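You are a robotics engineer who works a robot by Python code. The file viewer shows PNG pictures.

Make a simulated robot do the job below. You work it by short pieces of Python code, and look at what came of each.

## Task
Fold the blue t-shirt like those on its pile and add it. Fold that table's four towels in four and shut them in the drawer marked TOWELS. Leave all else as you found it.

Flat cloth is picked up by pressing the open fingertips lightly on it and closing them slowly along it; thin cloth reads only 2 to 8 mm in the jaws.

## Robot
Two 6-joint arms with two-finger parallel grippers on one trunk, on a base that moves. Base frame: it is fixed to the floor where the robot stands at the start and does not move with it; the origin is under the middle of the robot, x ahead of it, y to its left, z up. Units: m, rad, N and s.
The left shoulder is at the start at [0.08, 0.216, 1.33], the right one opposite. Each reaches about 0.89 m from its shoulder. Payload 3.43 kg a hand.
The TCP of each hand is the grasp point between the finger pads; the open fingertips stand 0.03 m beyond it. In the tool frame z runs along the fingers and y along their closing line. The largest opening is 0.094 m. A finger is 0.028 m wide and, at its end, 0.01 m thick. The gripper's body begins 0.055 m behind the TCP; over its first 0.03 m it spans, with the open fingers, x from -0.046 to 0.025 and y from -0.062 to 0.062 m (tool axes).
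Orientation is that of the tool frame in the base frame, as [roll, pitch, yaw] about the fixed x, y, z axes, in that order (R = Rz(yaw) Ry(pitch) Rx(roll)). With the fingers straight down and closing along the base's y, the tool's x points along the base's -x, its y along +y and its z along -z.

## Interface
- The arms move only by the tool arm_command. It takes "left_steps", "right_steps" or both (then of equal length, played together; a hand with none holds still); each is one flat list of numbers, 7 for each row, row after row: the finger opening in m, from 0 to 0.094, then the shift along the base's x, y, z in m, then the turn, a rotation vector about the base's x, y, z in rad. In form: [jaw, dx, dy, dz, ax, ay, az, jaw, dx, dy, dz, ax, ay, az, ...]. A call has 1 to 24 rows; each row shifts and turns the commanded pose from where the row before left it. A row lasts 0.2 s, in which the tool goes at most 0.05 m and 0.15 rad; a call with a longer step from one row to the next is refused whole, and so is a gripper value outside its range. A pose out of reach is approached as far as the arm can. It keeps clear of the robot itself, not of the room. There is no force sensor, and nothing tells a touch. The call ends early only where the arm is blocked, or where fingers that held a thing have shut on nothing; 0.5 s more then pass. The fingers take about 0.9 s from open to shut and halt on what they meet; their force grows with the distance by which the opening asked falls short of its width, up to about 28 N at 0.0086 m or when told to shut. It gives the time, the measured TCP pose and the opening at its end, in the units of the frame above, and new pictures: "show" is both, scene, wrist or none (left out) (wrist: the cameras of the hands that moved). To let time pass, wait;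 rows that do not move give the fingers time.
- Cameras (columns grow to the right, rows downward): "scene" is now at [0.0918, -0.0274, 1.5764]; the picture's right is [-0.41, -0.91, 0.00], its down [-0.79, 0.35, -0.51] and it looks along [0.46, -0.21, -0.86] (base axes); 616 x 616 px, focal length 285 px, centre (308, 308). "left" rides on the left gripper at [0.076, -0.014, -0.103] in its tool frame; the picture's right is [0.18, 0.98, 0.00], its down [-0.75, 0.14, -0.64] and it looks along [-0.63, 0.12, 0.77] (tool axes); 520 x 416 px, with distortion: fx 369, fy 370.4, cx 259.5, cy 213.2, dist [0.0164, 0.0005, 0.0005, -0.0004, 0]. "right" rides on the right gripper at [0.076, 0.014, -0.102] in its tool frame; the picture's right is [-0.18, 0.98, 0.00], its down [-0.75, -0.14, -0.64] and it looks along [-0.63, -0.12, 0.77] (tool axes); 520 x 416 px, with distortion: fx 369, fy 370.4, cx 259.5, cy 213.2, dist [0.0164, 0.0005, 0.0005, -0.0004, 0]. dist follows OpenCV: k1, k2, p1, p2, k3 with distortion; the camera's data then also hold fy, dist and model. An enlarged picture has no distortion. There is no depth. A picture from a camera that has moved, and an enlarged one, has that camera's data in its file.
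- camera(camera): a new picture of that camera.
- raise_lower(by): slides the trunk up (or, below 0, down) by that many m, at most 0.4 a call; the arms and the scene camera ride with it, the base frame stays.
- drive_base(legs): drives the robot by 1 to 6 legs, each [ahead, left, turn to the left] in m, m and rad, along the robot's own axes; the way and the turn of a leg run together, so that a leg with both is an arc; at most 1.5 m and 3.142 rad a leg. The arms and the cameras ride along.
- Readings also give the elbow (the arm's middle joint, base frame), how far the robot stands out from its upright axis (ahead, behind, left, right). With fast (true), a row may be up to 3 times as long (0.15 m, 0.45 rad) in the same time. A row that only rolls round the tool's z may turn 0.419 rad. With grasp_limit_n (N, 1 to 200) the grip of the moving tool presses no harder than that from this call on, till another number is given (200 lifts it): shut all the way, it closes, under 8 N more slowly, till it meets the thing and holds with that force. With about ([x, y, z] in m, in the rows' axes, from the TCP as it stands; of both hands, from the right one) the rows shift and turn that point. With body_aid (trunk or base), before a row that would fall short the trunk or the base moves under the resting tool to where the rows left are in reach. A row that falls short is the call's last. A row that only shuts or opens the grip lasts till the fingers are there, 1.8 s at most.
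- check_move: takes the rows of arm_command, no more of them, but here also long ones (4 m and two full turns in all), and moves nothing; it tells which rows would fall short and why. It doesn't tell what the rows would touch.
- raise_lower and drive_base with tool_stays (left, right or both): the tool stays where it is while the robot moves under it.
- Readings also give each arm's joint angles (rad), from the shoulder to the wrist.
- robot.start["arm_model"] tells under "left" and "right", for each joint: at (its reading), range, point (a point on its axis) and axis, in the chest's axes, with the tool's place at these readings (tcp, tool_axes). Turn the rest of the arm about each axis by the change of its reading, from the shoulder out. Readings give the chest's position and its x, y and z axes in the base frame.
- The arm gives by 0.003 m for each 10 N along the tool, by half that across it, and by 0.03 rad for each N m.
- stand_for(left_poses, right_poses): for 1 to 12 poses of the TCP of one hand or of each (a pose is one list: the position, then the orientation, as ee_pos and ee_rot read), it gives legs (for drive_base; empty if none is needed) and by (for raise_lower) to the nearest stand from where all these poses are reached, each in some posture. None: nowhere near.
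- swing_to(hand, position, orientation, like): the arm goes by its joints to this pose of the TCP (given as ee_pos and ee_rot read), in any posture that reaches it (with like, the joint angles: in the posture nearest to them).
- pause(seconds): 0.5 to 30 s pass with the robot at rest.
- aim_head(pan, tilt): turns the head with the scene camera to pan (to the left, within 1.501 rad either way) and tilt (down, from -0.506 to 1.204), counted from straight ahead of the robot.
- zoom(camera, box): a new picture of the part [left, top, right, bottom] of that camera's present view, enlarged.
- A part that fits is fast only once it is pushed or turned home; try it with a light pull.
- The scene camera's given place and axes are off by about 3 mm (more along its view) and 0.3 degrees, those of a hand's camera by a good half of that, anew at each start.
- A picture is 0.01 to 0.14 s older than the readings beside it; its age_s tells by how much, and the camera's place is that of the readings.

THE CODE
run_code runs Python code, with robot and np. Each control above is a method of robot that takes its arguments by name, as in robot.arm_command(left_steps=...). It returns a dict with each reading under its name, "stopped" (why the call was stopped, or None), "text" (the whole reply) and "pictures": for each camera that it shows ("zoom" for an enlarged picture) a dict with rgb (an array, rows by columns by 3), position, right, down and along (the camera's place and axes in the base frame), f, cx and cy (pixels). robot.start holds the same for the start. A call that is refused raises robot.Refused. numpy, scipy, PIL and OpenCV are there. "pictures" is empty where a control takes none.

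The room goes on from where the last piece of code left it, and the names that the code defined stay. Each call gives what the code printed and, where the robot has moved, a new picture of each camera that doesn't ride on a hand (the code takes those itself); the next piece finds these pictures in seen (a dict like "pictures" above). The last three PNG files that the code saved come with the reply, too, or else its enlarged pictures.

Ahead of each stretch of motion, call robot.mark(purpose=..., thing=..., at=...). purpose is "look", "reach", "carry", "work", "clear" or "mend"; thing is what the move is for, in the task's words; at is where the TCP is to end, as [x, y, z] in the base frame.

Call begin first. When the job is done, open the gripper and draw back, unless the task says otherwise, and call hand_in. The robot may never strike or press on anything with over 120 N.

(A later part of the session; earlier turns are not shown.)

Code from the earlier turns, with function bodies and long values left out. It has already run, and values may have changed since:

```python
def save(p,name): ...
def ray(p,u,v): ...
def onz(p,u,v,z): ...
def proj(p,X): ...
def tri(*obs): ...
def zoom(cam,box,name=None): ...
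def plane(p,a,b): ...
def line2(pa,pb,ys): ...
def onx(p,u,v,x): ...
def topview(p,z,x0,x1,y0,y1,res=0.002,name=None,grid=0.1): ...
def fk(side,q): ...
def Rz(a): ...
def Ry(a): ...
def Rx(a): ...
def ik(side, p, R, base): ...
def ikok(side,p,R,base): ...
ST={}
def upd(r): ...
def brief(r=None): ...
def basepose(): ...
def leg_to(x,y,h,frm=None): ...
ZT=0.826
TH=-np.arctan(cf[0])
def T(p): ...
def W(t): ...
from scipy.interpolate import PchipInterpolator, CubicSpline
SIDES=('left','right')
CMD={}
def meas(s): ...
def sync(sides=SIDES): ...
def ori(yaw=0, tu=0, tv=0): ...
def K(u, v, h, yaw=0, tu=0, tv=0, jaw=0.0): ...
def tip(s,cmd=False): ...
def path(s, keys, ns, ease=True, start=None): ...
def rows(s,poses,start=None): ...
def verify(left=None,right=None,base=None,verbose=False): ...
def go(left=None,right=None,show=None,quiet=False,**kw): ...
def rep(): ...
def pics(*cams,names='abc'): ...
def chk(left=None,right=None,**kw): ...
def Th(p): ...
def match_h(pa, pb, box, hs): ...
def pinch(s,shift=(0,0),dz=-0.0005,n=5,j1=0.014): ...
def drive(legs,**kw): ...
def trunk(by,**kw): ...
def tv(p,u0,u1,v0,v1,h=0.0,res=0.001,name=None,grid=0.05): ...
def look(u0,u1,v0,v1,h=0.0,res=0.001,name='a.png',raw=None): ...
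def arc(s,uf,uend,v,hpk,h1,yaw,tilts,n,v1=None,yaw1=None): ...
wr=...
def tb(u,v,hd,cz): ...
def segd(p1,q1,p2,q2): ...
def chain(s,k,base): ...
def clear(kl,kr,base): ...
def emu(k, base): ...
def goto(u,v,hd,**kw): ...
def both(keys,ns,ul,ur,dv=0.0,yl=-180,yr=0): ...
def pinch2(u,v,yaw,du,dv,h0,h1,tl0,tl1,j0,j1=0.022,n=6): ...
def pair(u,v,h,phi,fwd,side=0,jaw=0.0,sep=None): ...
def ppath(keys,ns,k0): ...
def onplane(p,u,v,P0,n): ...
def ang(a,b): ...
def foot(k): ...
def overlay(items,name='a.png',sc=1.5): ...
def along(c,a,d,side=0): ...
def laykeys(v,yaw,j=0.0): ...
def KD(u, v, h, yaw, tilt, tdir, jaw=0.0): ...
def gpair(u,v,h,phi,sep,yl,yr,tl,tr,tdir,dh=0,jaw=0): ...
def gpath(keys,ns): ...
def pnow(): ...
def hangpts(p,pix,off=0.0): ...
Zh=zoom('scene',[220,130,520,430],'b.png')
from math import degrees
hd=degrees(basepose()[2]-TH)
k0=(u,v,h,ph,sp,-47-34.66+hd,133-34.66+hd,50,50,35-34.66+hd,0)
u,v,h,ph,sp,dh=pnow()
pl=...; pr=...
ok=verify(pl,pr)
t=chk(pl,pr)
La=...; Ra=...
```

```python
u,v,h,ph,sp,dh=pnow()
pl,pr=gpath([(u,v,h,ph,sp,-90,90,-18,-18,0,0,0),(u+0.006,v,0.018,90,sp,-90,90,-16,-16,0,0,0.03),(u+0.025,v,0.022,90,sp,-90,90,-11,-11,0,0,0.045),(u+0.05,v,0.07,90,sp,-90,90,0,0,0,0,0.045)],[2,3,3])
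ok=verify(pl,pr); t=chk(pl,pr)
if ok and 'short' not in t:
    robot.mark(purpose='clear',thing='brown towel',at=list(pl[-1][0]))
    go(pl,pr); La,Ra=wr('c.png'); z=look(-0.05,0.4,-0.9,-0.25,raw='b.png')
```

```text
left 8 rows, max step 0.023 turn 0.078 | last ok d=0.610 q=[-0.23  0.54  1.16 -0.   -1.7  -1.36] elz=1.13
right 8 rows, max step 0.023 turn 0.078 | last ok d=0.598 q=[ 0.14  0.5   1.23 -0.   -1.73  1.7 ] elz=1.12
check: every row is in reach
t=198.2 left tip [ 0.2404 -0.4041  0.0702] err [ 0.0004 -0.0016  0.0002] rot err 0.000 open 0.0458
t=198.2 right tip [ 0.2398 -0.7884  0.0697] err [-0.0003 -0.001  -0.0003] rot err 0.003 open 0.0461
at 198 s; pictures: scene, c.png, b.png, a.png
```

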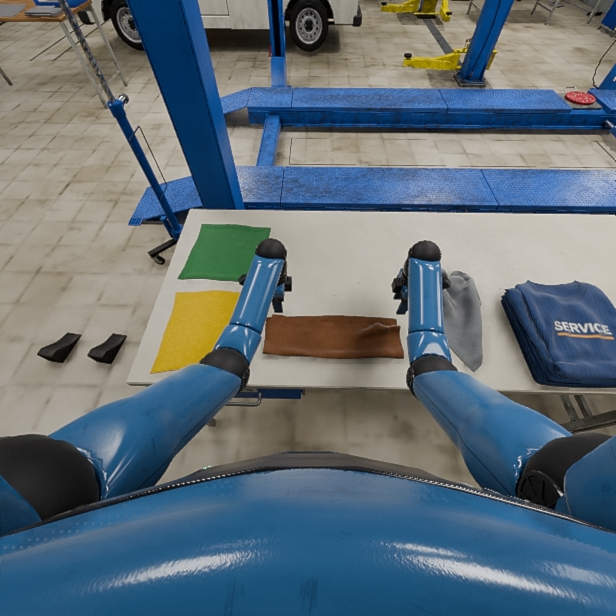

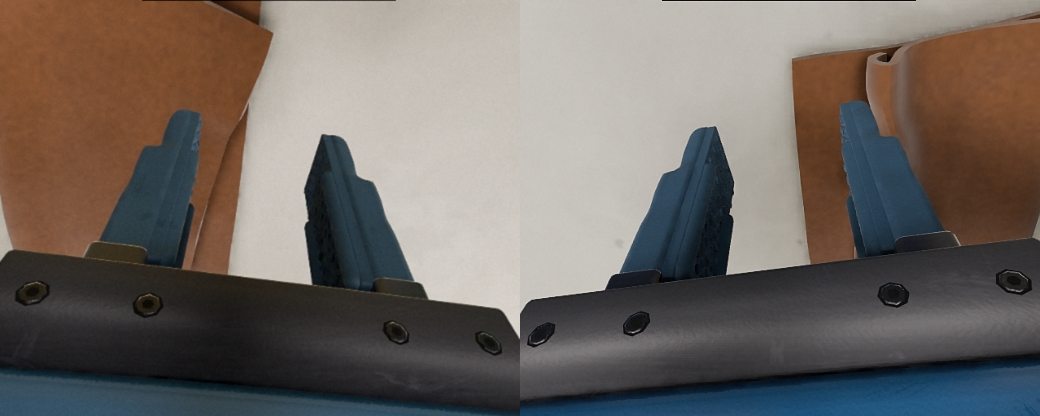

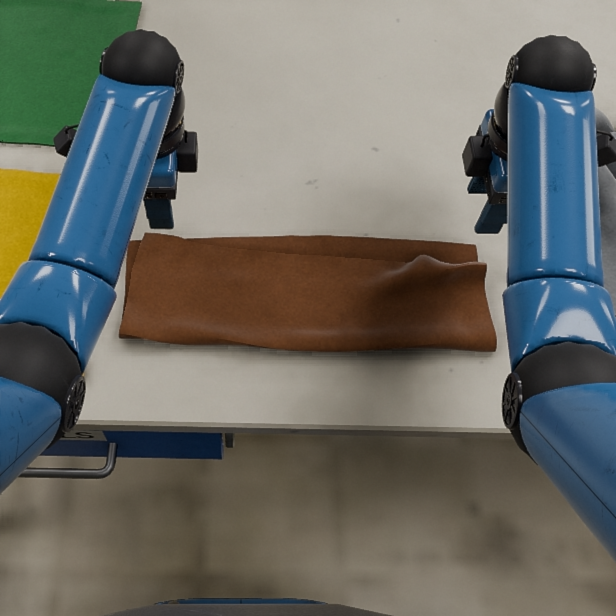

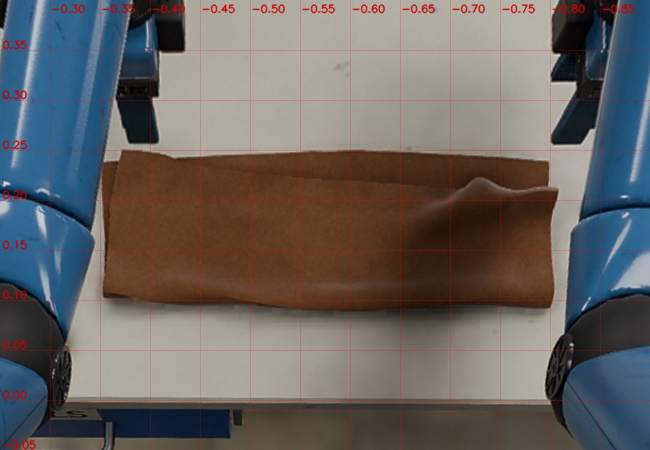

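```python
Zr=zoom('right',[240,0,520,224],'a.png'); Zb=zoom('scene',[330,295,410,375],'b.png'); zoom('scene',[255,295,345,375],'c.png');
```

```text
at 198 s; pictures: a.png, b.png, c.png
```

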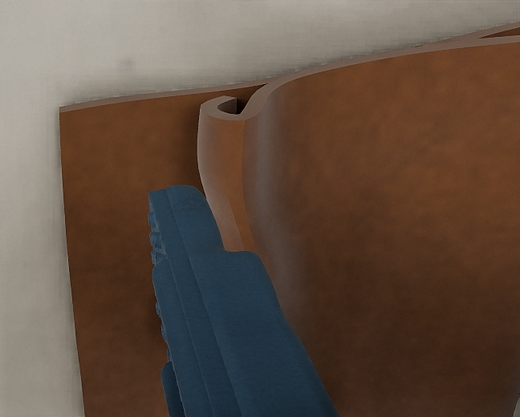

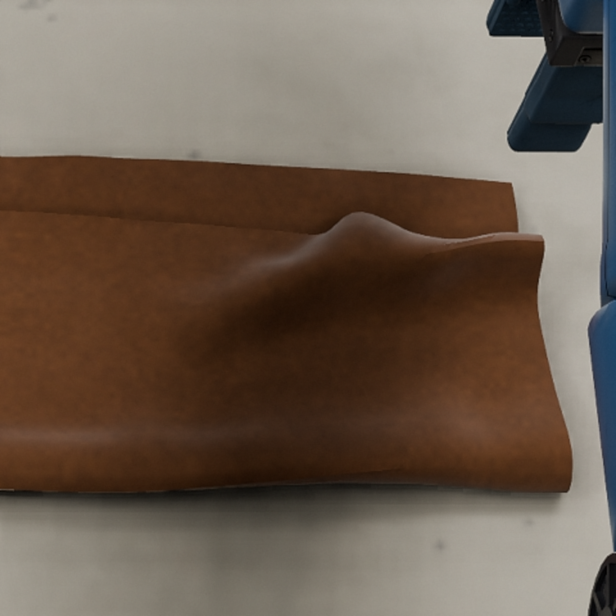

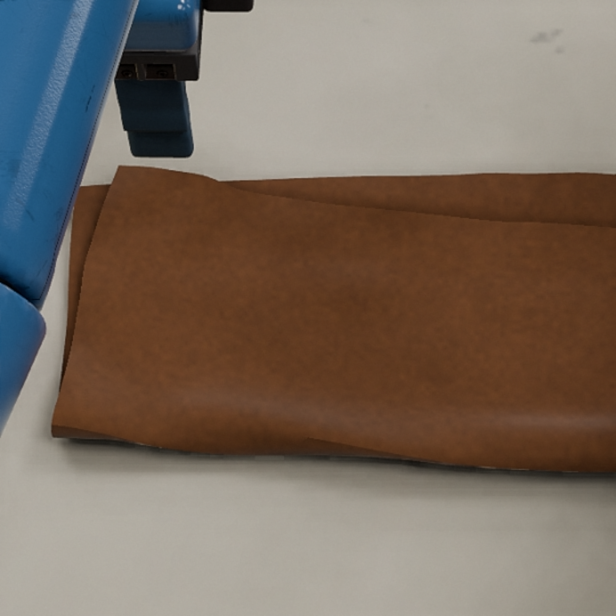

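```python
print(Th(onz(Ra,793-520,58,ZT)),Th(onz(La,261,1,ZT)),Th(onz(La,273,34,ZT+0.004)))
ur,vr=0.152,-0.769
pr=path('right',[K(ur+0.01,vr,0.055,20,jaw=0.045),K(ur,vr,0.03,0,jaw=0.045)],[9,3])
pl=path('left',[K(0.2,-0.19,0.085,-100,jaw=0.045)],[10])
ok=verify(pl,pr); t=chk(pl,pr)
if ok and 'short' not in t:
    robot.mark(purpose='reach',thing='brown towel (right end)',at=list(K(ur,vr,0)[0]))
    go(pl,pr); Ra=robot.camera(camera='right')['pictures']['right']
    overlay([(Ra,[K(ur,vr,0.002,0,jaw=0.045)])])
```

```text
[ 0.2296 -0.8014  0.    ] [ 0.234  -0.3632  0.    ] [ 0.2424 -0.3755  0.004 ]
left 10 rows, max step 0.024 turn 0.019 | last ok d=0.565 q=[ 0.19  0.41  1.42  0.   -1.83 -1.95] elz=1.10
right 12 rows, max step 0.013 turn 0.147 | last ok d=0.543 q=[ 0.13  0.22  1.53 -0.   -1.74  0.11] elz=1.07
check: every row is in reach
t=200.9 left tip [ 0.2003 -0.1921  0.0841] err [ 0.0002 -0.0021 -0.0009] rot err 0.005 open 0.0458
t=200.9 right tip [ 0.1518 -0.7702  0.0293] err [-0.0002 -0.0013 -0.0007] rot err 0.002 open 0.0461
at 201 s; pictures: scene, a.png
```

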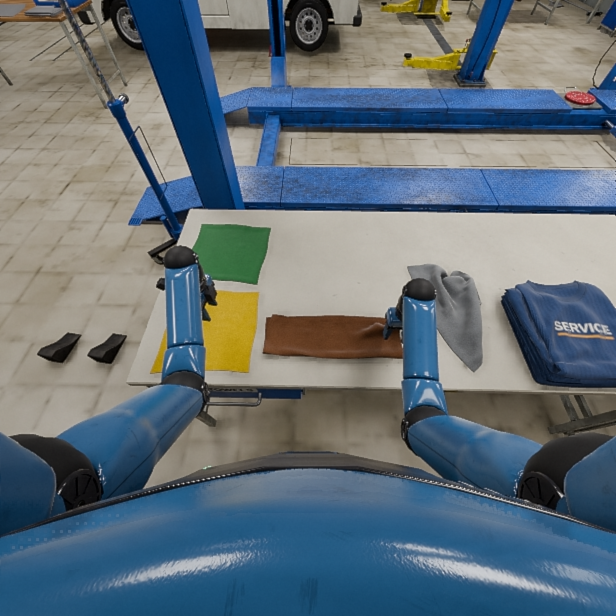

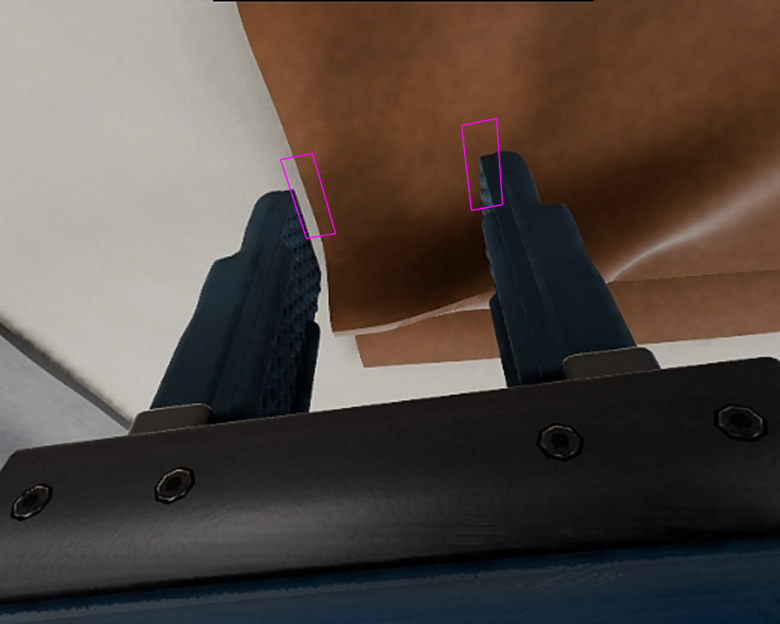

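```python
ur,vr=0.153,-0.760
pr=path('right',[K(ur,vr,0.012,0,jaw=0.048),K(ur,vr,-0.0015,0,jaw=0.048)],[2,2])
go(None,pr); pics('right')
e=meas('right')[0][2]-CMD['right'][0][2]; print(e)
if 0.0005<e<0.0045:
    go(None,pinch('right',(0,0.014),dz=0,n=5,j1=0.018)); pics('right',names='b')
```

```text
t=202.3 left tip [ 0.1998 -0.1919  0.0841] err [-0.0003 -0.0019 -0.0009] rot err 0.005 open 0.0458
t=202.3 right tip [ 0.1538 -0.7609  0.001 ] err [ 0.0007 -0.001   0.0025] rot err 0.004 open 0.0461
0.0024999999999999467
t=204.6 left tip [ 0.1998 -0.1921  0.0844] err [-0.0003 -0.0021 -0.0006] rot err 0.005 open 0.0458
t=204.6 right tip [ 0.1541 -0.7477  0.0009] err [ 0.0009 -0.0017  0.0024] rot err 0.006 open 0.0093
at 205 s; pictures: scene, a.png, b.png
```

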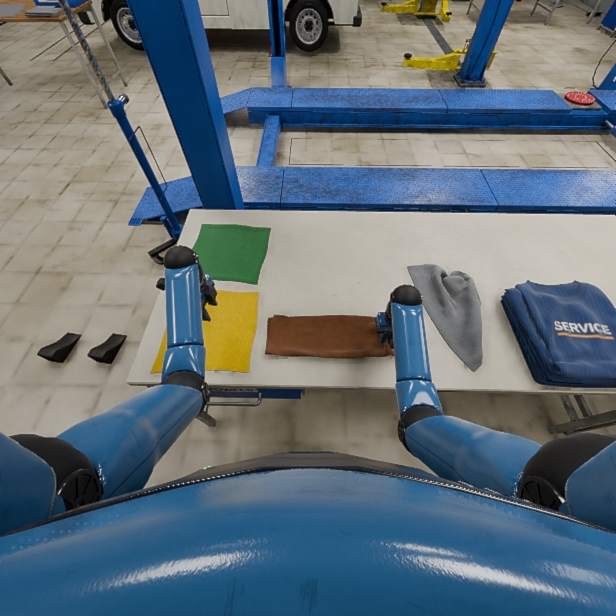

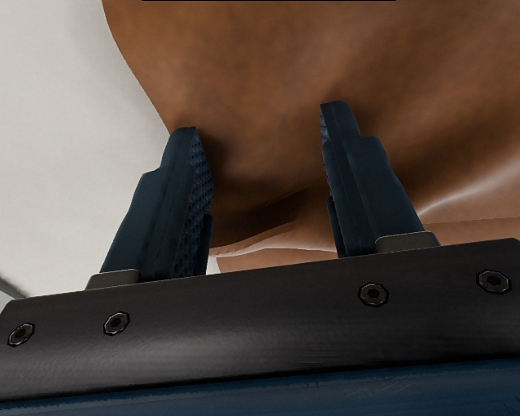

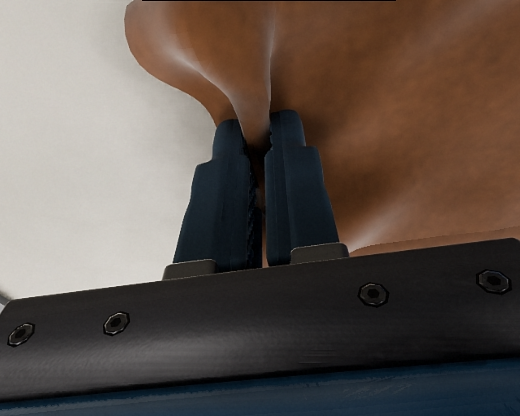

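```python
def arcv(s,vend,hpk,h1,yaw,tvs,tus,n,u1=None):
    t0=tip(s,cmd=True); out=[]; u1=t0[0] if u1 is None else u1
    w=np.ones(n); w[0]=w[-1]=0.6; f=np.cumsum(w)/w.sum()
    a=PchipInterpolator(np.linspace(0,1,len(tvs)),tvs); b=PchipInterpolator(np.linspace(0,1,len(tus)),tus)
    for x in f:
        th=np.pi*x; c=(1-np.cos(th))/2; c=0.7*c+0.3*x
        out.append(K(t0[0]+(u1-t0[0])*c,t0[1]+(vend-t0[1])*c,t0[2]+(h1-t0[2])*x+(hpk-(t0[2]+h1)/2)*np.sin(th),yaw,tu=float(b(x)),tv=float(a(x))))
    return out
pr=arcv('right',-0.422,0.15,0.028,0,[0,12,4,-10,-17],[0,5,8,4,0],16)
ok=verify(None,pr); t=chk(None,pr); print(min(clear(CMD['left'],y,basepose()) for y in pr))
if ok and 'short' not in t:
    robot.mark(purpose='work',thing='brown towel (second fold)',at=list(pr[-1][0]))
    go(None,pr); La,Ra=wr('c.png'); z=look(-0.05,0.4,-0.75,-0.25,raw='b.png')
```

```text
right 16 rows, max step 0.032 turn 0.081 | last ok d=0.661 q=[-0.69  0.69  0.74  0.23 -1.62 -0.71] elz=1.16
check: every row is in reach
0.16078659124563593
t=208.3 left tip [ 0.2002 -0.1921  0.0841] err [ 0.0001 -0.0021 -0.0009] rot err 0.005 open 0.0458
t=208.3 right tip [ 0.1533 -0.4227  0.0274] err [ 0.0002 -0.0009 -0.0005] rot err 0.008 open 0.0086
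at 208 s; pictures: scene, c.png, b.png, a.png
```

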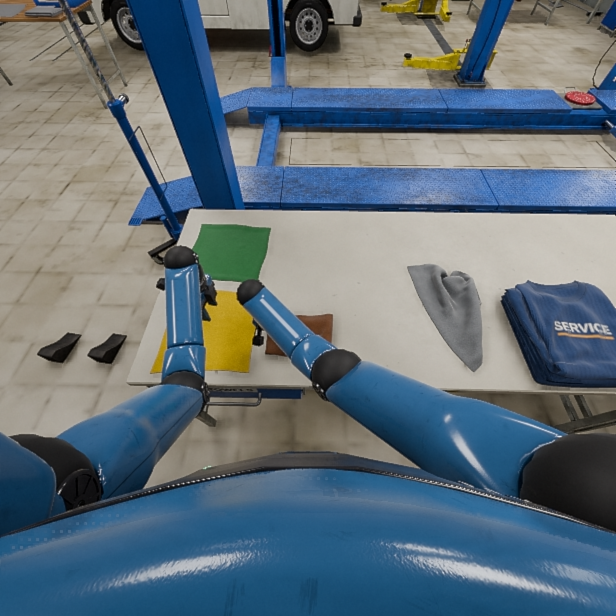

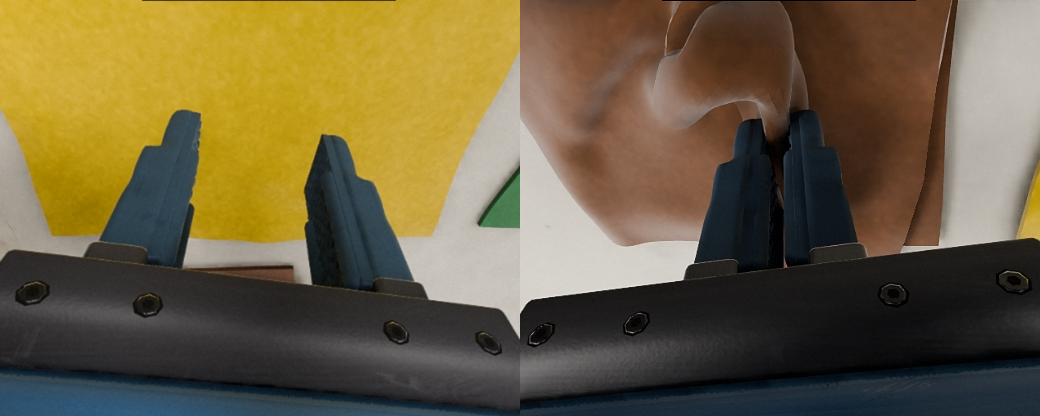

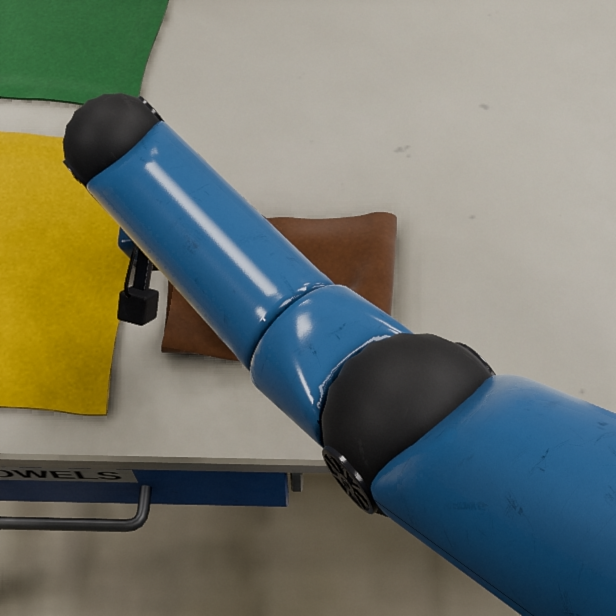

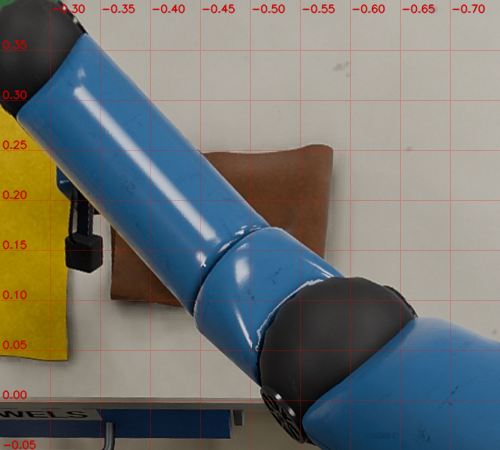

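```python
pr=path('right',[K(0.153,-0.412,0.028,0,tv=-15,jaw=0),K(0.153,-0.404,0.026,0,tv=-13,jaw=0.03),K(0.153,-0.39,0.023,0,tv=-9,jaw=0.042),K(0.153,-0.335,0.023,0,tv=0,jaw=0.045),K(0.16,-0.335,0.06,0,tv=4,jaw=0.045)],[1,2,2,4,2])
ok=verify(None,pr); t=chk(None,pr); print(min(clear(CMD['left'],y,basepose()) for y in pr))
if ok and 'short' not in t:
    robot.mark(purpose='clear',thing='brown towel',at=list(pr[-1][0]))
    go(None,pr); La,Ra=wr('c.png'); z=look(-0.05,0.4,-0.75,-0.25,raw='b.png')
```

```text
right 11 rows, max step 0.021 turn 0.043 | last ok d=0.646 q=[-0.68  0.68  0.89 -0.05 -1.52 -0.7 ] elz=1.16
check: every row is in reach
0.1399839840010174
t=210.9 left tip [ 0.2004 -0.1916  0.0846] err [ 0.0003 -0.0016 -0.0004] rot err 0.004 open 0.0458
t=210.9 right tip [ 0.1605 -0.3368  0.0595] err [ 0.0004 -0.0018 -0.0005] rot err 0.003 open 0.0448
at 211 s; pictures: scene, c.png, b.png, a.png
```

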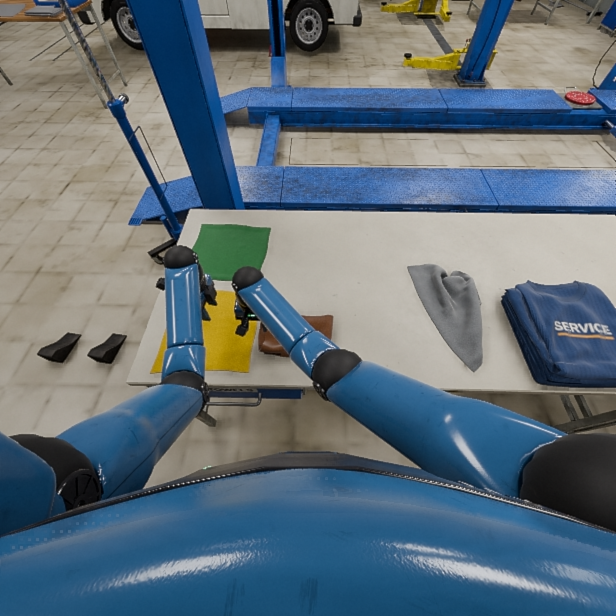

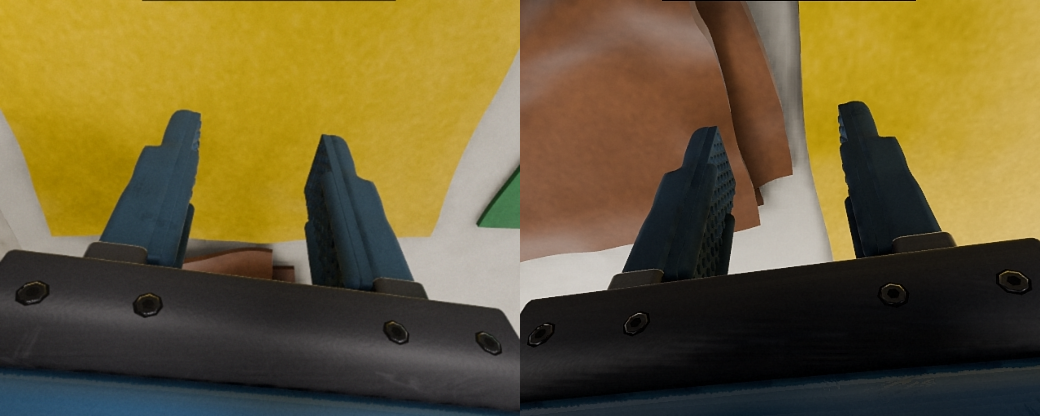

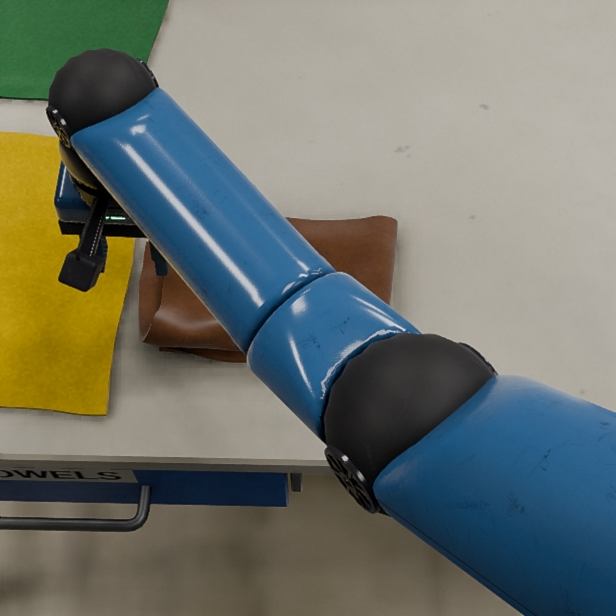

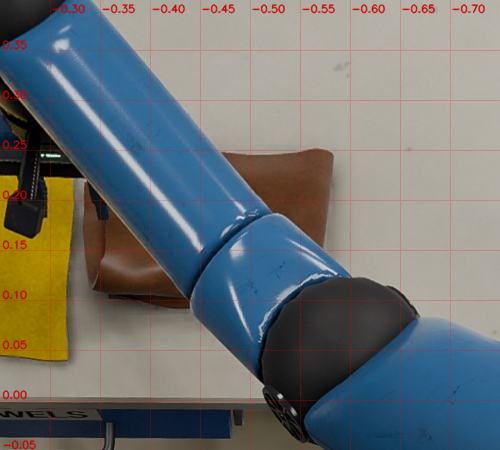

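```python
Zg=zoom('scene',[385,255,505,375],'a.png'); tv(Zg,-0.02,0.55,-1.15,-0.8,0,0.0008,'b.png');
```

```text
at 211 s; pictures: a.png, b.png
```

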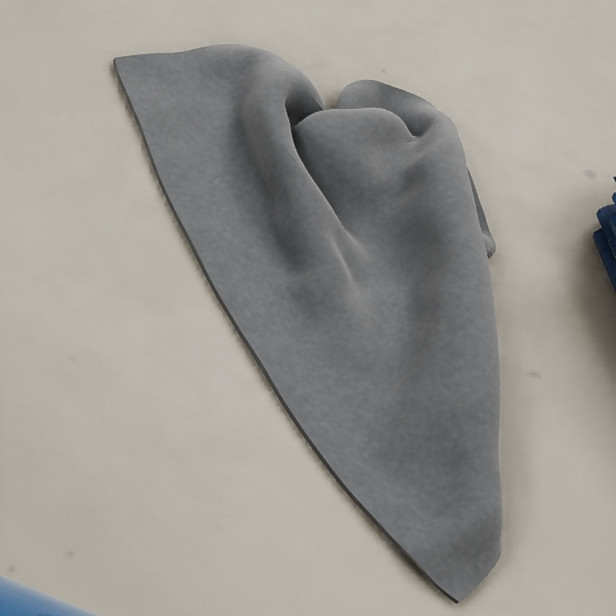

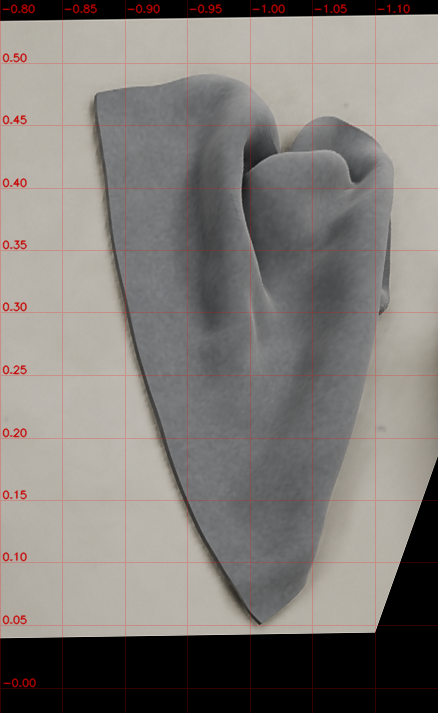

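```python
st=tb(-0.198,-0.785,-28,1.4187)
tl=K(0.452,-0.909,0.06,-177,jaw=0.04); tr=K(0.078,-1.02,0.06,55,tu=5,jaw=0.034)
print(ikok('left',*K(0.452,-0.909,-0.003,-177)[:2],st),'|',ikok('right',*K(0.078,-1.02,-0.003,55)[:2],st),clear(tl,tr,st))
pl=path('left',[emu(tl,st)],[11]); pr=path('right',[emu(tr,st)],[11])
ok=verify(pl,pr); t=chk(pl,pr); print(min(clear(x,y,basepose()) for x,y in zip(pl,pr)))
if ok and 'short' not in t:
    robot.mark(purpose='reach',thing='grey towel (two corners)',at=list(K(0.452,-0.909,0)[0]))
    go(pl,pr); goto(-0.198,-0.785,-28); rep(); La,Ra=wr('c.png'); z=look(-0.05,0.55,-1.15,-0.3,raw='b.png')
```

```text
ok d=0.660 q=[-0.04  0.64  0.75  0.   -1.39 -2.56] elz=1.15 | ok d=0.474 q=[-0.47 -0.14  1.83  0.   -1.7   0.98] elz=1.05 0.2944322681084356
left 11 rows, max step 0.013 turn 0.083 | last ok d=0.628 q=[-0.04  0.6   1.03 -0.   -1.63 -2.56] elz=1.14
right 11 rows, max step 0.029 turn 0.145 | last ok d=0.414 q=[-0.46 -0.17  2.07 -0.   -1.8   0.98] elz=1.06
check: every row is in reach
0.15545402084015633
t=214.1 left tip [ 0.268  -0.3026  0.0586] err [-0.     -0.0022 -0.0014] rot err 0.005 open 0.0397
t=214.1 right tip [-0.0063 -0.5795  0.0599] err [ 0.0001 -0.0017 -0.0001] rot err 0.002 open 0.0339
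t 216.9 stopped None base(table) [-0.1984 -0.782   1.4188] head -0.490
t=216.9 left tip [ 0.4506 -0.9097  0.0597] err [0. 0. 0.] rot err 0.000 open 0.0397
t=216.9 right tip [ 0.0767 -1.0197  0.0605] err [0. 0. 0.] rot err 0.000 open 0.0339
at 217 s; pictures: scene, c.png, b.png, a.png
```

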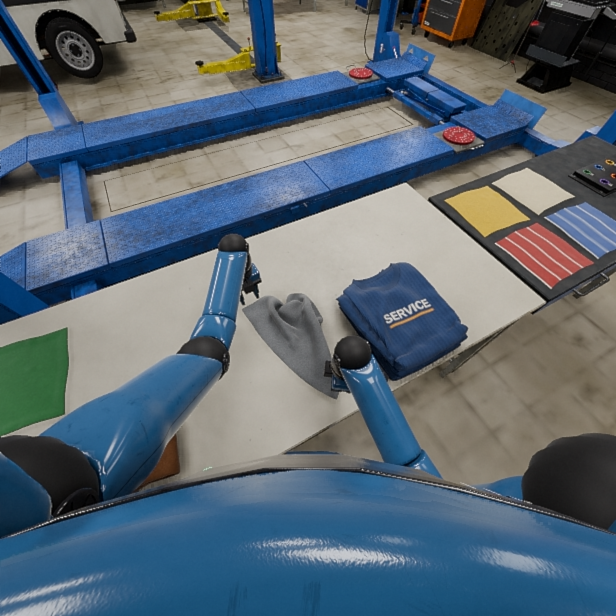

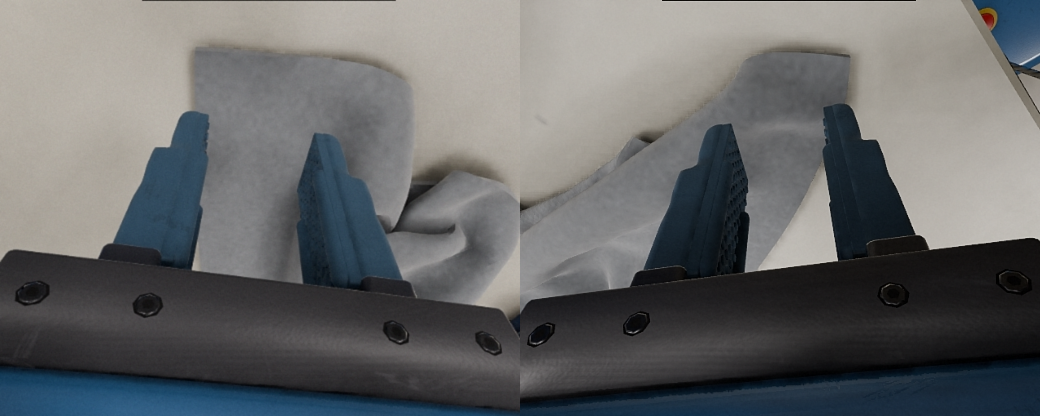

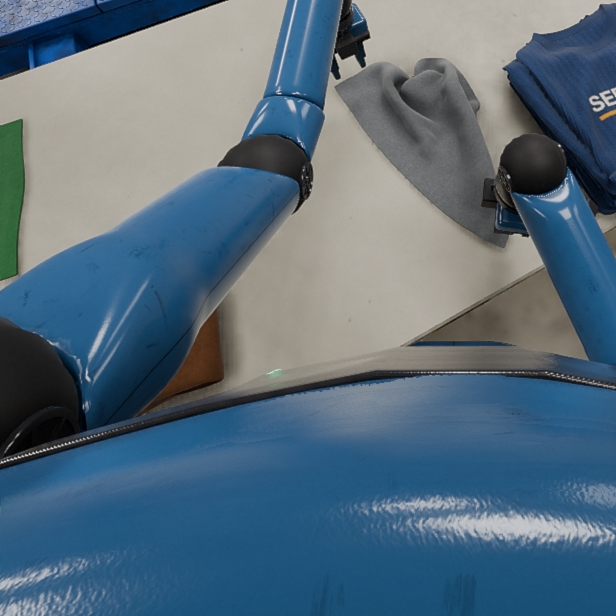

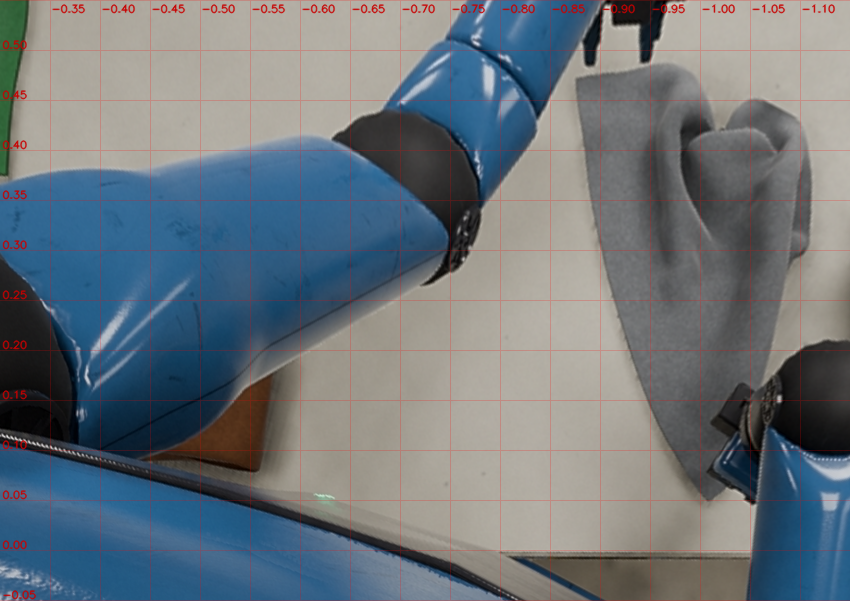

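```python
cl=Th(onz(La,196,48,ZT+0.001)); cl2=Th(onz(La,196,110,ZT+0.001)); cl3=Th(onz(La,300,56,ZT+0.001))
cr=Th(onz(Ra,850-520,57,ZT+0.001)); cr2=Th(onz(Ra,822-520,165,ZT+0.001)); cr3=Th(onz(Ra,755-520,56,ZT+0.004))
print(cl,ang(cl2,cl),ang(cl,cl3),cr,ang(cr,cr2),ang(cr,cr3),np.hypot(*(cr3-cr)[:2]), np.hypot(*(cl-cr)[:2]))
ul,vl=along(cl,184,0.017,0.033); kl=K(ul,vl,0,-176,jaw=0.04)
ur,vr=along(cr,35,0.021,-0.025); kr=K(ur,vr,0,45,jaw=0.031)
overlay([(La,[kl]),(Ra,[kr])])
```

```text
[ 0.4662 -0.8736  0.001 ] 6.837846737227017 -80.96326581234548 [ 0.0432 -1.0086  0.001 ] 36.587538510294834 -46.636073809581305 0.04668818615794523 0.44401322717030817
at 217 s; pictures: a.png
```

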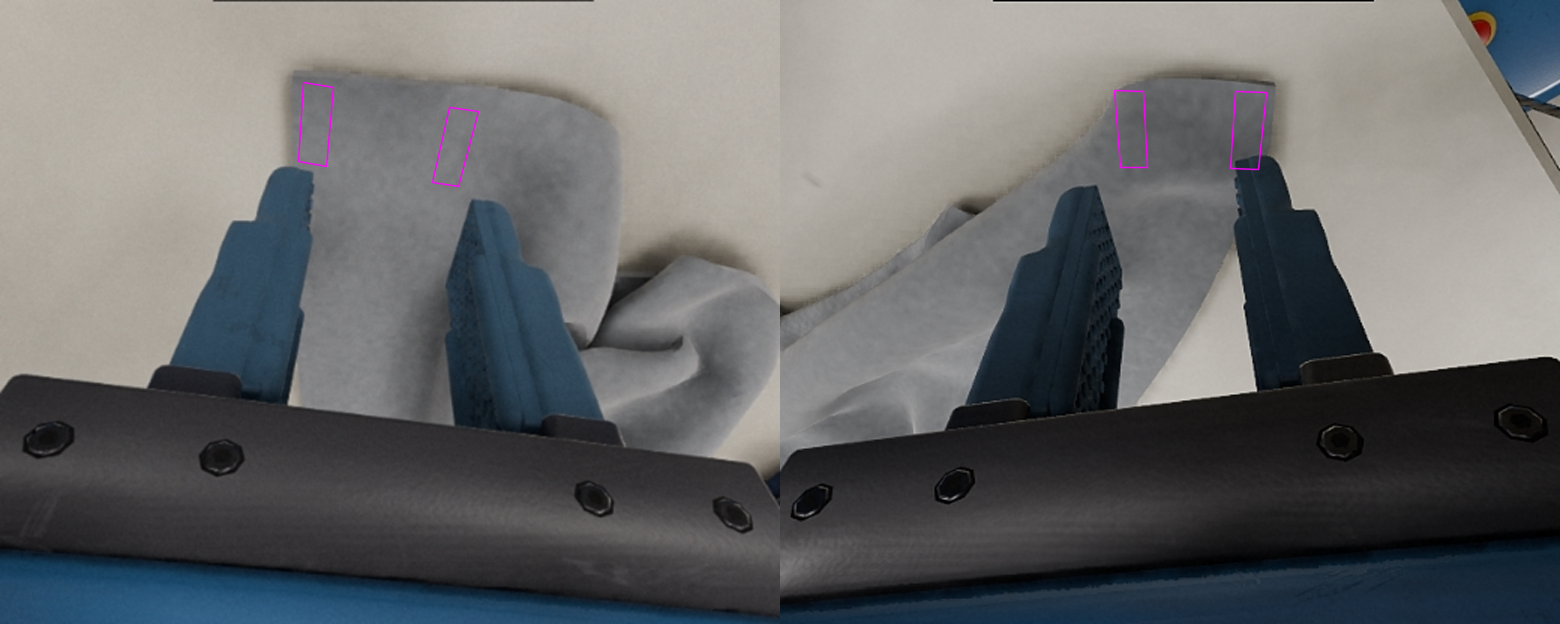

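```python
ur,vr=along(cr,34,0.029,-0.025); ul,vl=along(cl,186,0.018,0.033)
pl=path('left',[K(ul,vl,0.013,-174,jaw=0.04),K(ul,vl,-0.0033,-174,jaw=0.04)],[3,3])
pr=path('right',[K(ur,vr,0.013,42,jaw=0.031),K(ur,vr,-0.0033,42,jaw=0.031)],[3,3])
ok=verify(pl,pr); t=chk(pl,pr)
if ok and 'short' not in t:
    go(pl,pr); wr('a.png')
    e=[meas(s)[0][2]-CMD[s][0][2] for s in SIDES]; print(e)
    if min(e)>0.0005 and max(e)<0.0032:
        go(pinch('left',along((0,0),-84,0.006),dz=0,n=4),pinch('right',along((0,0),-48,0.003),dz=0,n=4)); wr('b.png')
```

```text
left 6 rows, max step 0.020 turn 0.022 | last ok d=0.661 q=[-0.04  0.65  0.74  0.   -1.39 -2.51] elz=1.15
right 6 rows, max step 0.021 turn 0.094 | last ok d=0.476 q=[-0.48 -0.13  1.82  0.   -1.7   0.74] elz=1.05
check: every row is in reach
t=218.6 left tip [ 0.4522 -0.9102 -0.002 ] err [ 0.0004 -0.0018  0.0013] rot err 0.003 open 0.0397
t=218.6 right tip [ 0.0819 -1.0151 -0.0009] err [ 0.0004 -0.0018  0.0024] rot err 0.009 open 0.031
[np.float64(0.0013000000000000789), np.float64(0.0023999999999999577)]
t=220.9 left tip [ 0.453  -0.916  -0.0018] err [ 0.0006 -0.0018  0.0015] rot err 0.003 open 0.0058
t=220.9 right tip [ 0.0836 -1.0166 -0.0007] err [ 0.0003 -0.0014  0.0026] rot err 0.004 open 0.0064
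at 222 s; pictures: scene, a.png, b.png
```

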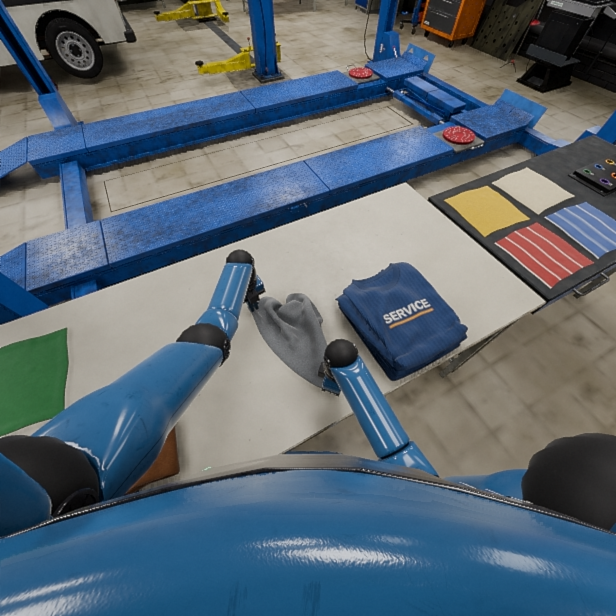

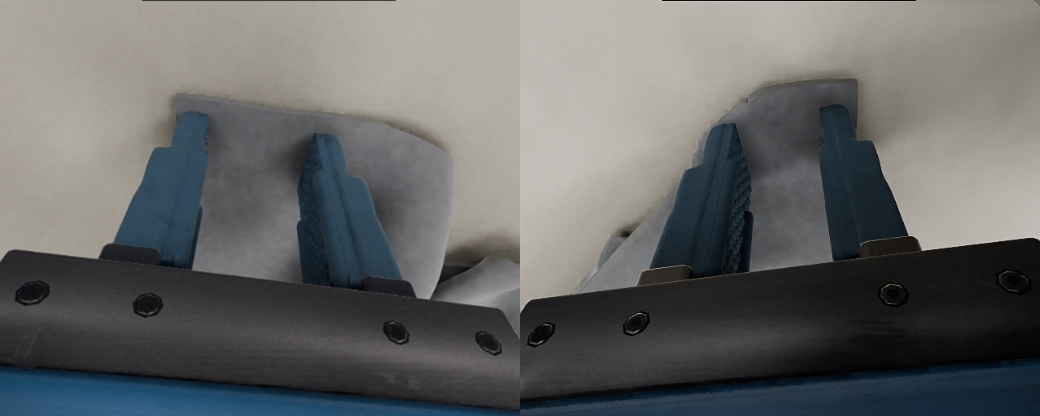

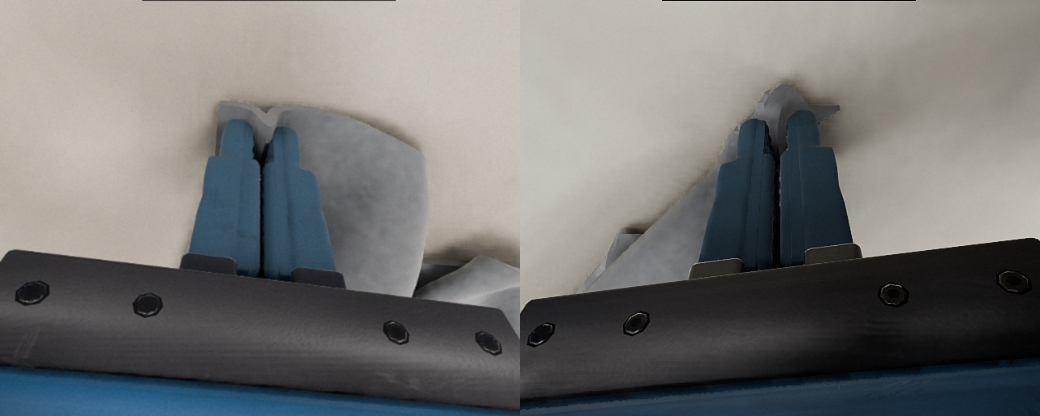

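```python
u,v,h,ph,sp,dh=pnow(); print(u,v,h,ph,sp,dh)
pl,pr=gpath([(u,v,h,ph,sp,-174,42,0,0,-20,0),(0.285,-0.955,0.11,21,0.384,-166,43,11,14,-20,0),(0.33,-0.945,0.27,38,0.388,-145,48,30,32,-25,0),(0.375,-0.955,0.40,56,0.392,-124,62,45,45,-28,0)],[4,6,6])
ok=verify(pl,pr); t=chk(pl,pr); print(min(clear(x,y,basepose()) for x,y in zip(pl,pr)))
if ok and 'short' not in t:
    robot.mark(purpose='work',thing='grey towel (spread it)',at=list(pl[-1][0]))
    go(pl,pr)
    if min(ST['left_opening'],ST['right_opening'])>0.002: goto(-0.34,-0.88,0); rep()
    La,Ra=wr('c.png'); Zh=zoom('scene',[110,130,430,450],'b.png')
```

```text
0.2677773482733675 -0.9648002986131864 -0.003300000000000025 15.302414182969638 0.38272798605915137 -1.1102230246251565e-16
left 16 rows, max step 0.031 turn 0.094 | last ok d=0.375 q=[ 0.27  0.5   2.2   0.2  -1.93 -1.79] elz=1.12
right 16 rows, max step 0.031 turn 0.067 | last ok d=0.351 q=[-0.41  0.47  2.29  0.31 -1.99  1.41] elz=1.11
     (11, "BAD['wrist'] d=0.322 q=[-0.46  0.24  2.39  0.28 -2.01  1.14] elz=1.08")
     (12, "BAD['wrist'] d=0.327 q=[-0.45  0.31  2.37  0.3  -2.01  1.21] elz=1.08")
     (13, "BAD['wrist'] d=0.335 q=[-0.44  0.37  2.34  0.31 -2.01  1.29] elz=1.09")
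     (14, "BAD['wrist'] d=0.345 q=[-0.42  0.43  2.31  0.31 -2.    1.36] elz=1.11")
check: every row is in reach
0.28150897687068355
at 222 s; pictures: scene
```

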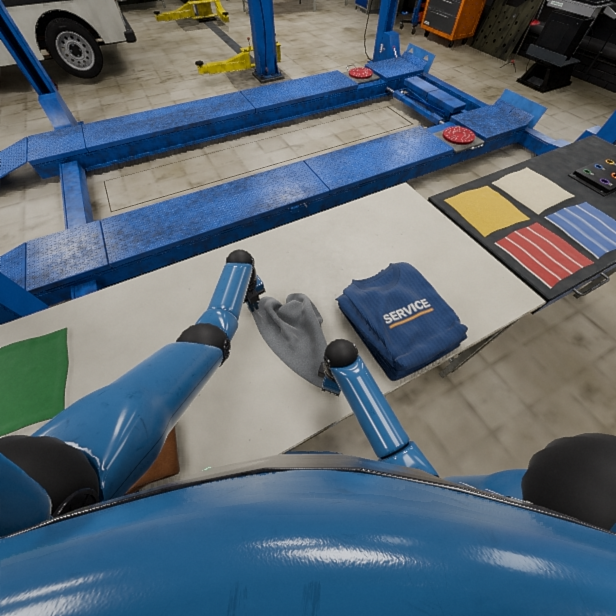

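```python
pl,pr=gpath([(u,v,h,ph,sp,-174,42,0,0,-20,0),(0.285,-0.955,0.11,21,0.384,-166,43,11,15,-20,0),(0.335,-0.945,0.27,38,0.388,-145,48,32,36,-25,0),(0.385,-0.96,0.39,56,0.392,-124,62,47,48,-28,0)],[4,6,6])
ok=verify(pl,pr); t=chk(pl,pr)
if ok and 'short' not in t:
    robot.mark(purpose='work',thing='grey towel (spread it)',at=list(pl[-1][0]))
    go(pl,pr)
    if min(ST['left_opening'],ST['right_opening'])>0.002: goto(-0.34,-0.88,0); rep()
    La,Ra=wr('c.png'); Zh=zoom('scene',[110,130,430,450],'b.png')
```

```text
left 16 rows, max step 0.032 turn 0.100 | last ok d=0.382 q=[ 0.26  0.47  2.18  0.2  -1.84 -1.8 ] elz=1.11
right 16 rows, max step 0.032 turn 0.072 | last ok d=0.355 q=[-0.41  0.42  2.27  0.31 -1.88  1.39] elz=1.10
check: every row is in reach
t=226.0 left tip [ 0.4946 -0.7996  0.3889] err [ 0.0001 -0.0021 -0.001 ] rot err 0.009 open 0.0054
t=226.0 right tip [ 0.2754 -1.1233  0.3891] err [ 0.0001 -0.0008 -0.0009] rot err 0.003 open 0.0058
t 228.7 stopped None base(table) [-0.3415 -0.8787  1.4188] head -0.006
t=228.7 left tip [ 0.2774 -0.5689  0.3899] err [0. 0. 0.] rot err 0.000 open 0.0054
t=228.7 right tip [ 0.2345 -0.9581  0.39  ] err [0. 0. 0.] rot err 0.000 open 0.0054
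at 231 s; pictures: scene, c.png, b.png
```

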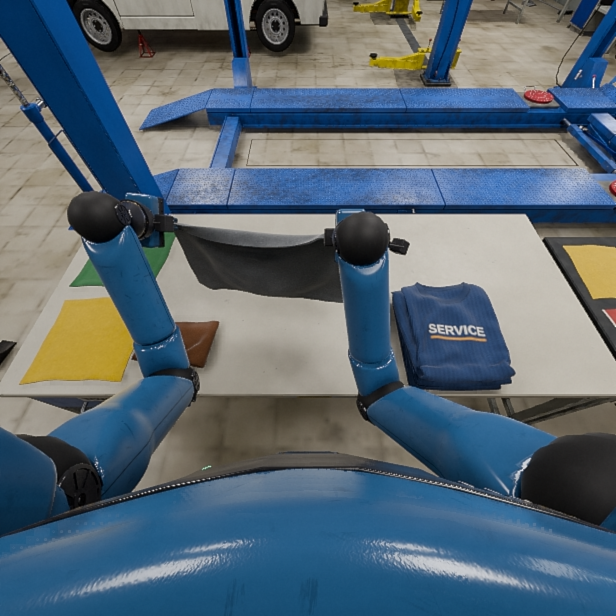

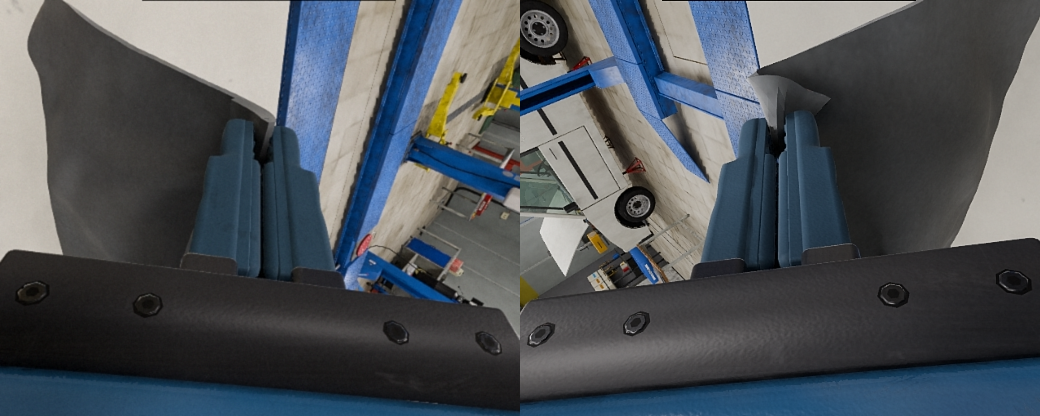

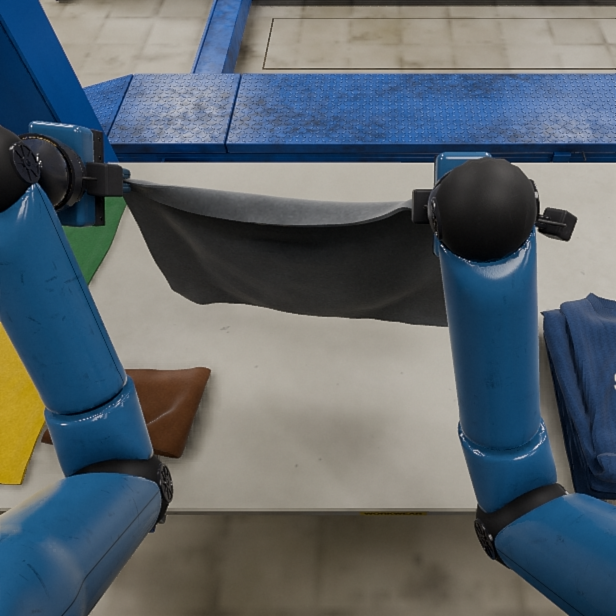

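```python
print(hangpts(Zh,[(172,290),(200,304),(320,316),(445,326)],0.015))
u,v,h,ph,sp,dh=pnow(); hd=degrees(basepose()[2]-TH); rot=hd+28.07
k0=(u,v,h,ph,sp,-124+rot,62+rot,47,48,-28+rot,0)
pl,pr=gpath([k0,(0.29,-0.862,0.31,90,0.395,-90,92,40,40,0,0),(0.195,-0.868,0.215,90,0.395,-90,92,36,36,0,0),(0.085,-0.87,0.12,90,0.395,-90,92,30,30,0,0),(0.02,-0.87,0.07,90,0.395,-90,92,25,25,0,0)],[4,4,4,3])
ok=verify(pl,pr); t=chk(pl,pr)
if ok and 'short' not in t:
    go(pl,pr); La,Ra=wr('c.png'); z=look(-0.05,0.45,-1.2,-0.28,raw='b.png')
```

```text
[[ 0.2943 -0.553   0.1623]
 [ 0.2903 -0.5888  0.1307]
 [ 0.2689 -0.7831  0.1262]
 [ 0.2471 -0.9815  0.1285]]
left 15 rows, max step 0.041 turn 0.054 | last ok d=0.359 q=[-0.04 -0.49  2.26 -0.02 -1.34 -1.52] elz=1.08
right 15 rows, max step 0.047 turn 0.044 | last ok d=0.361 q=[-0.15 -0.47  2.25  0.06 -1.35  1.46] elz=1.08
check: every row is in reach
t=236.1 left tip [ 0.0209 -0.6719  0.0695] err [ 0.0008  0.0005 -0.0006] rot err 0.005 open 0.0054
t=236.1 right tip [ 0.0212 -1.0676  0.0703] err [ 0.0012 -0.0001  0.0003] rot err 0.003 open 0.0054
at 236 s; pictures: scene, c.png, b.png, a.png
```

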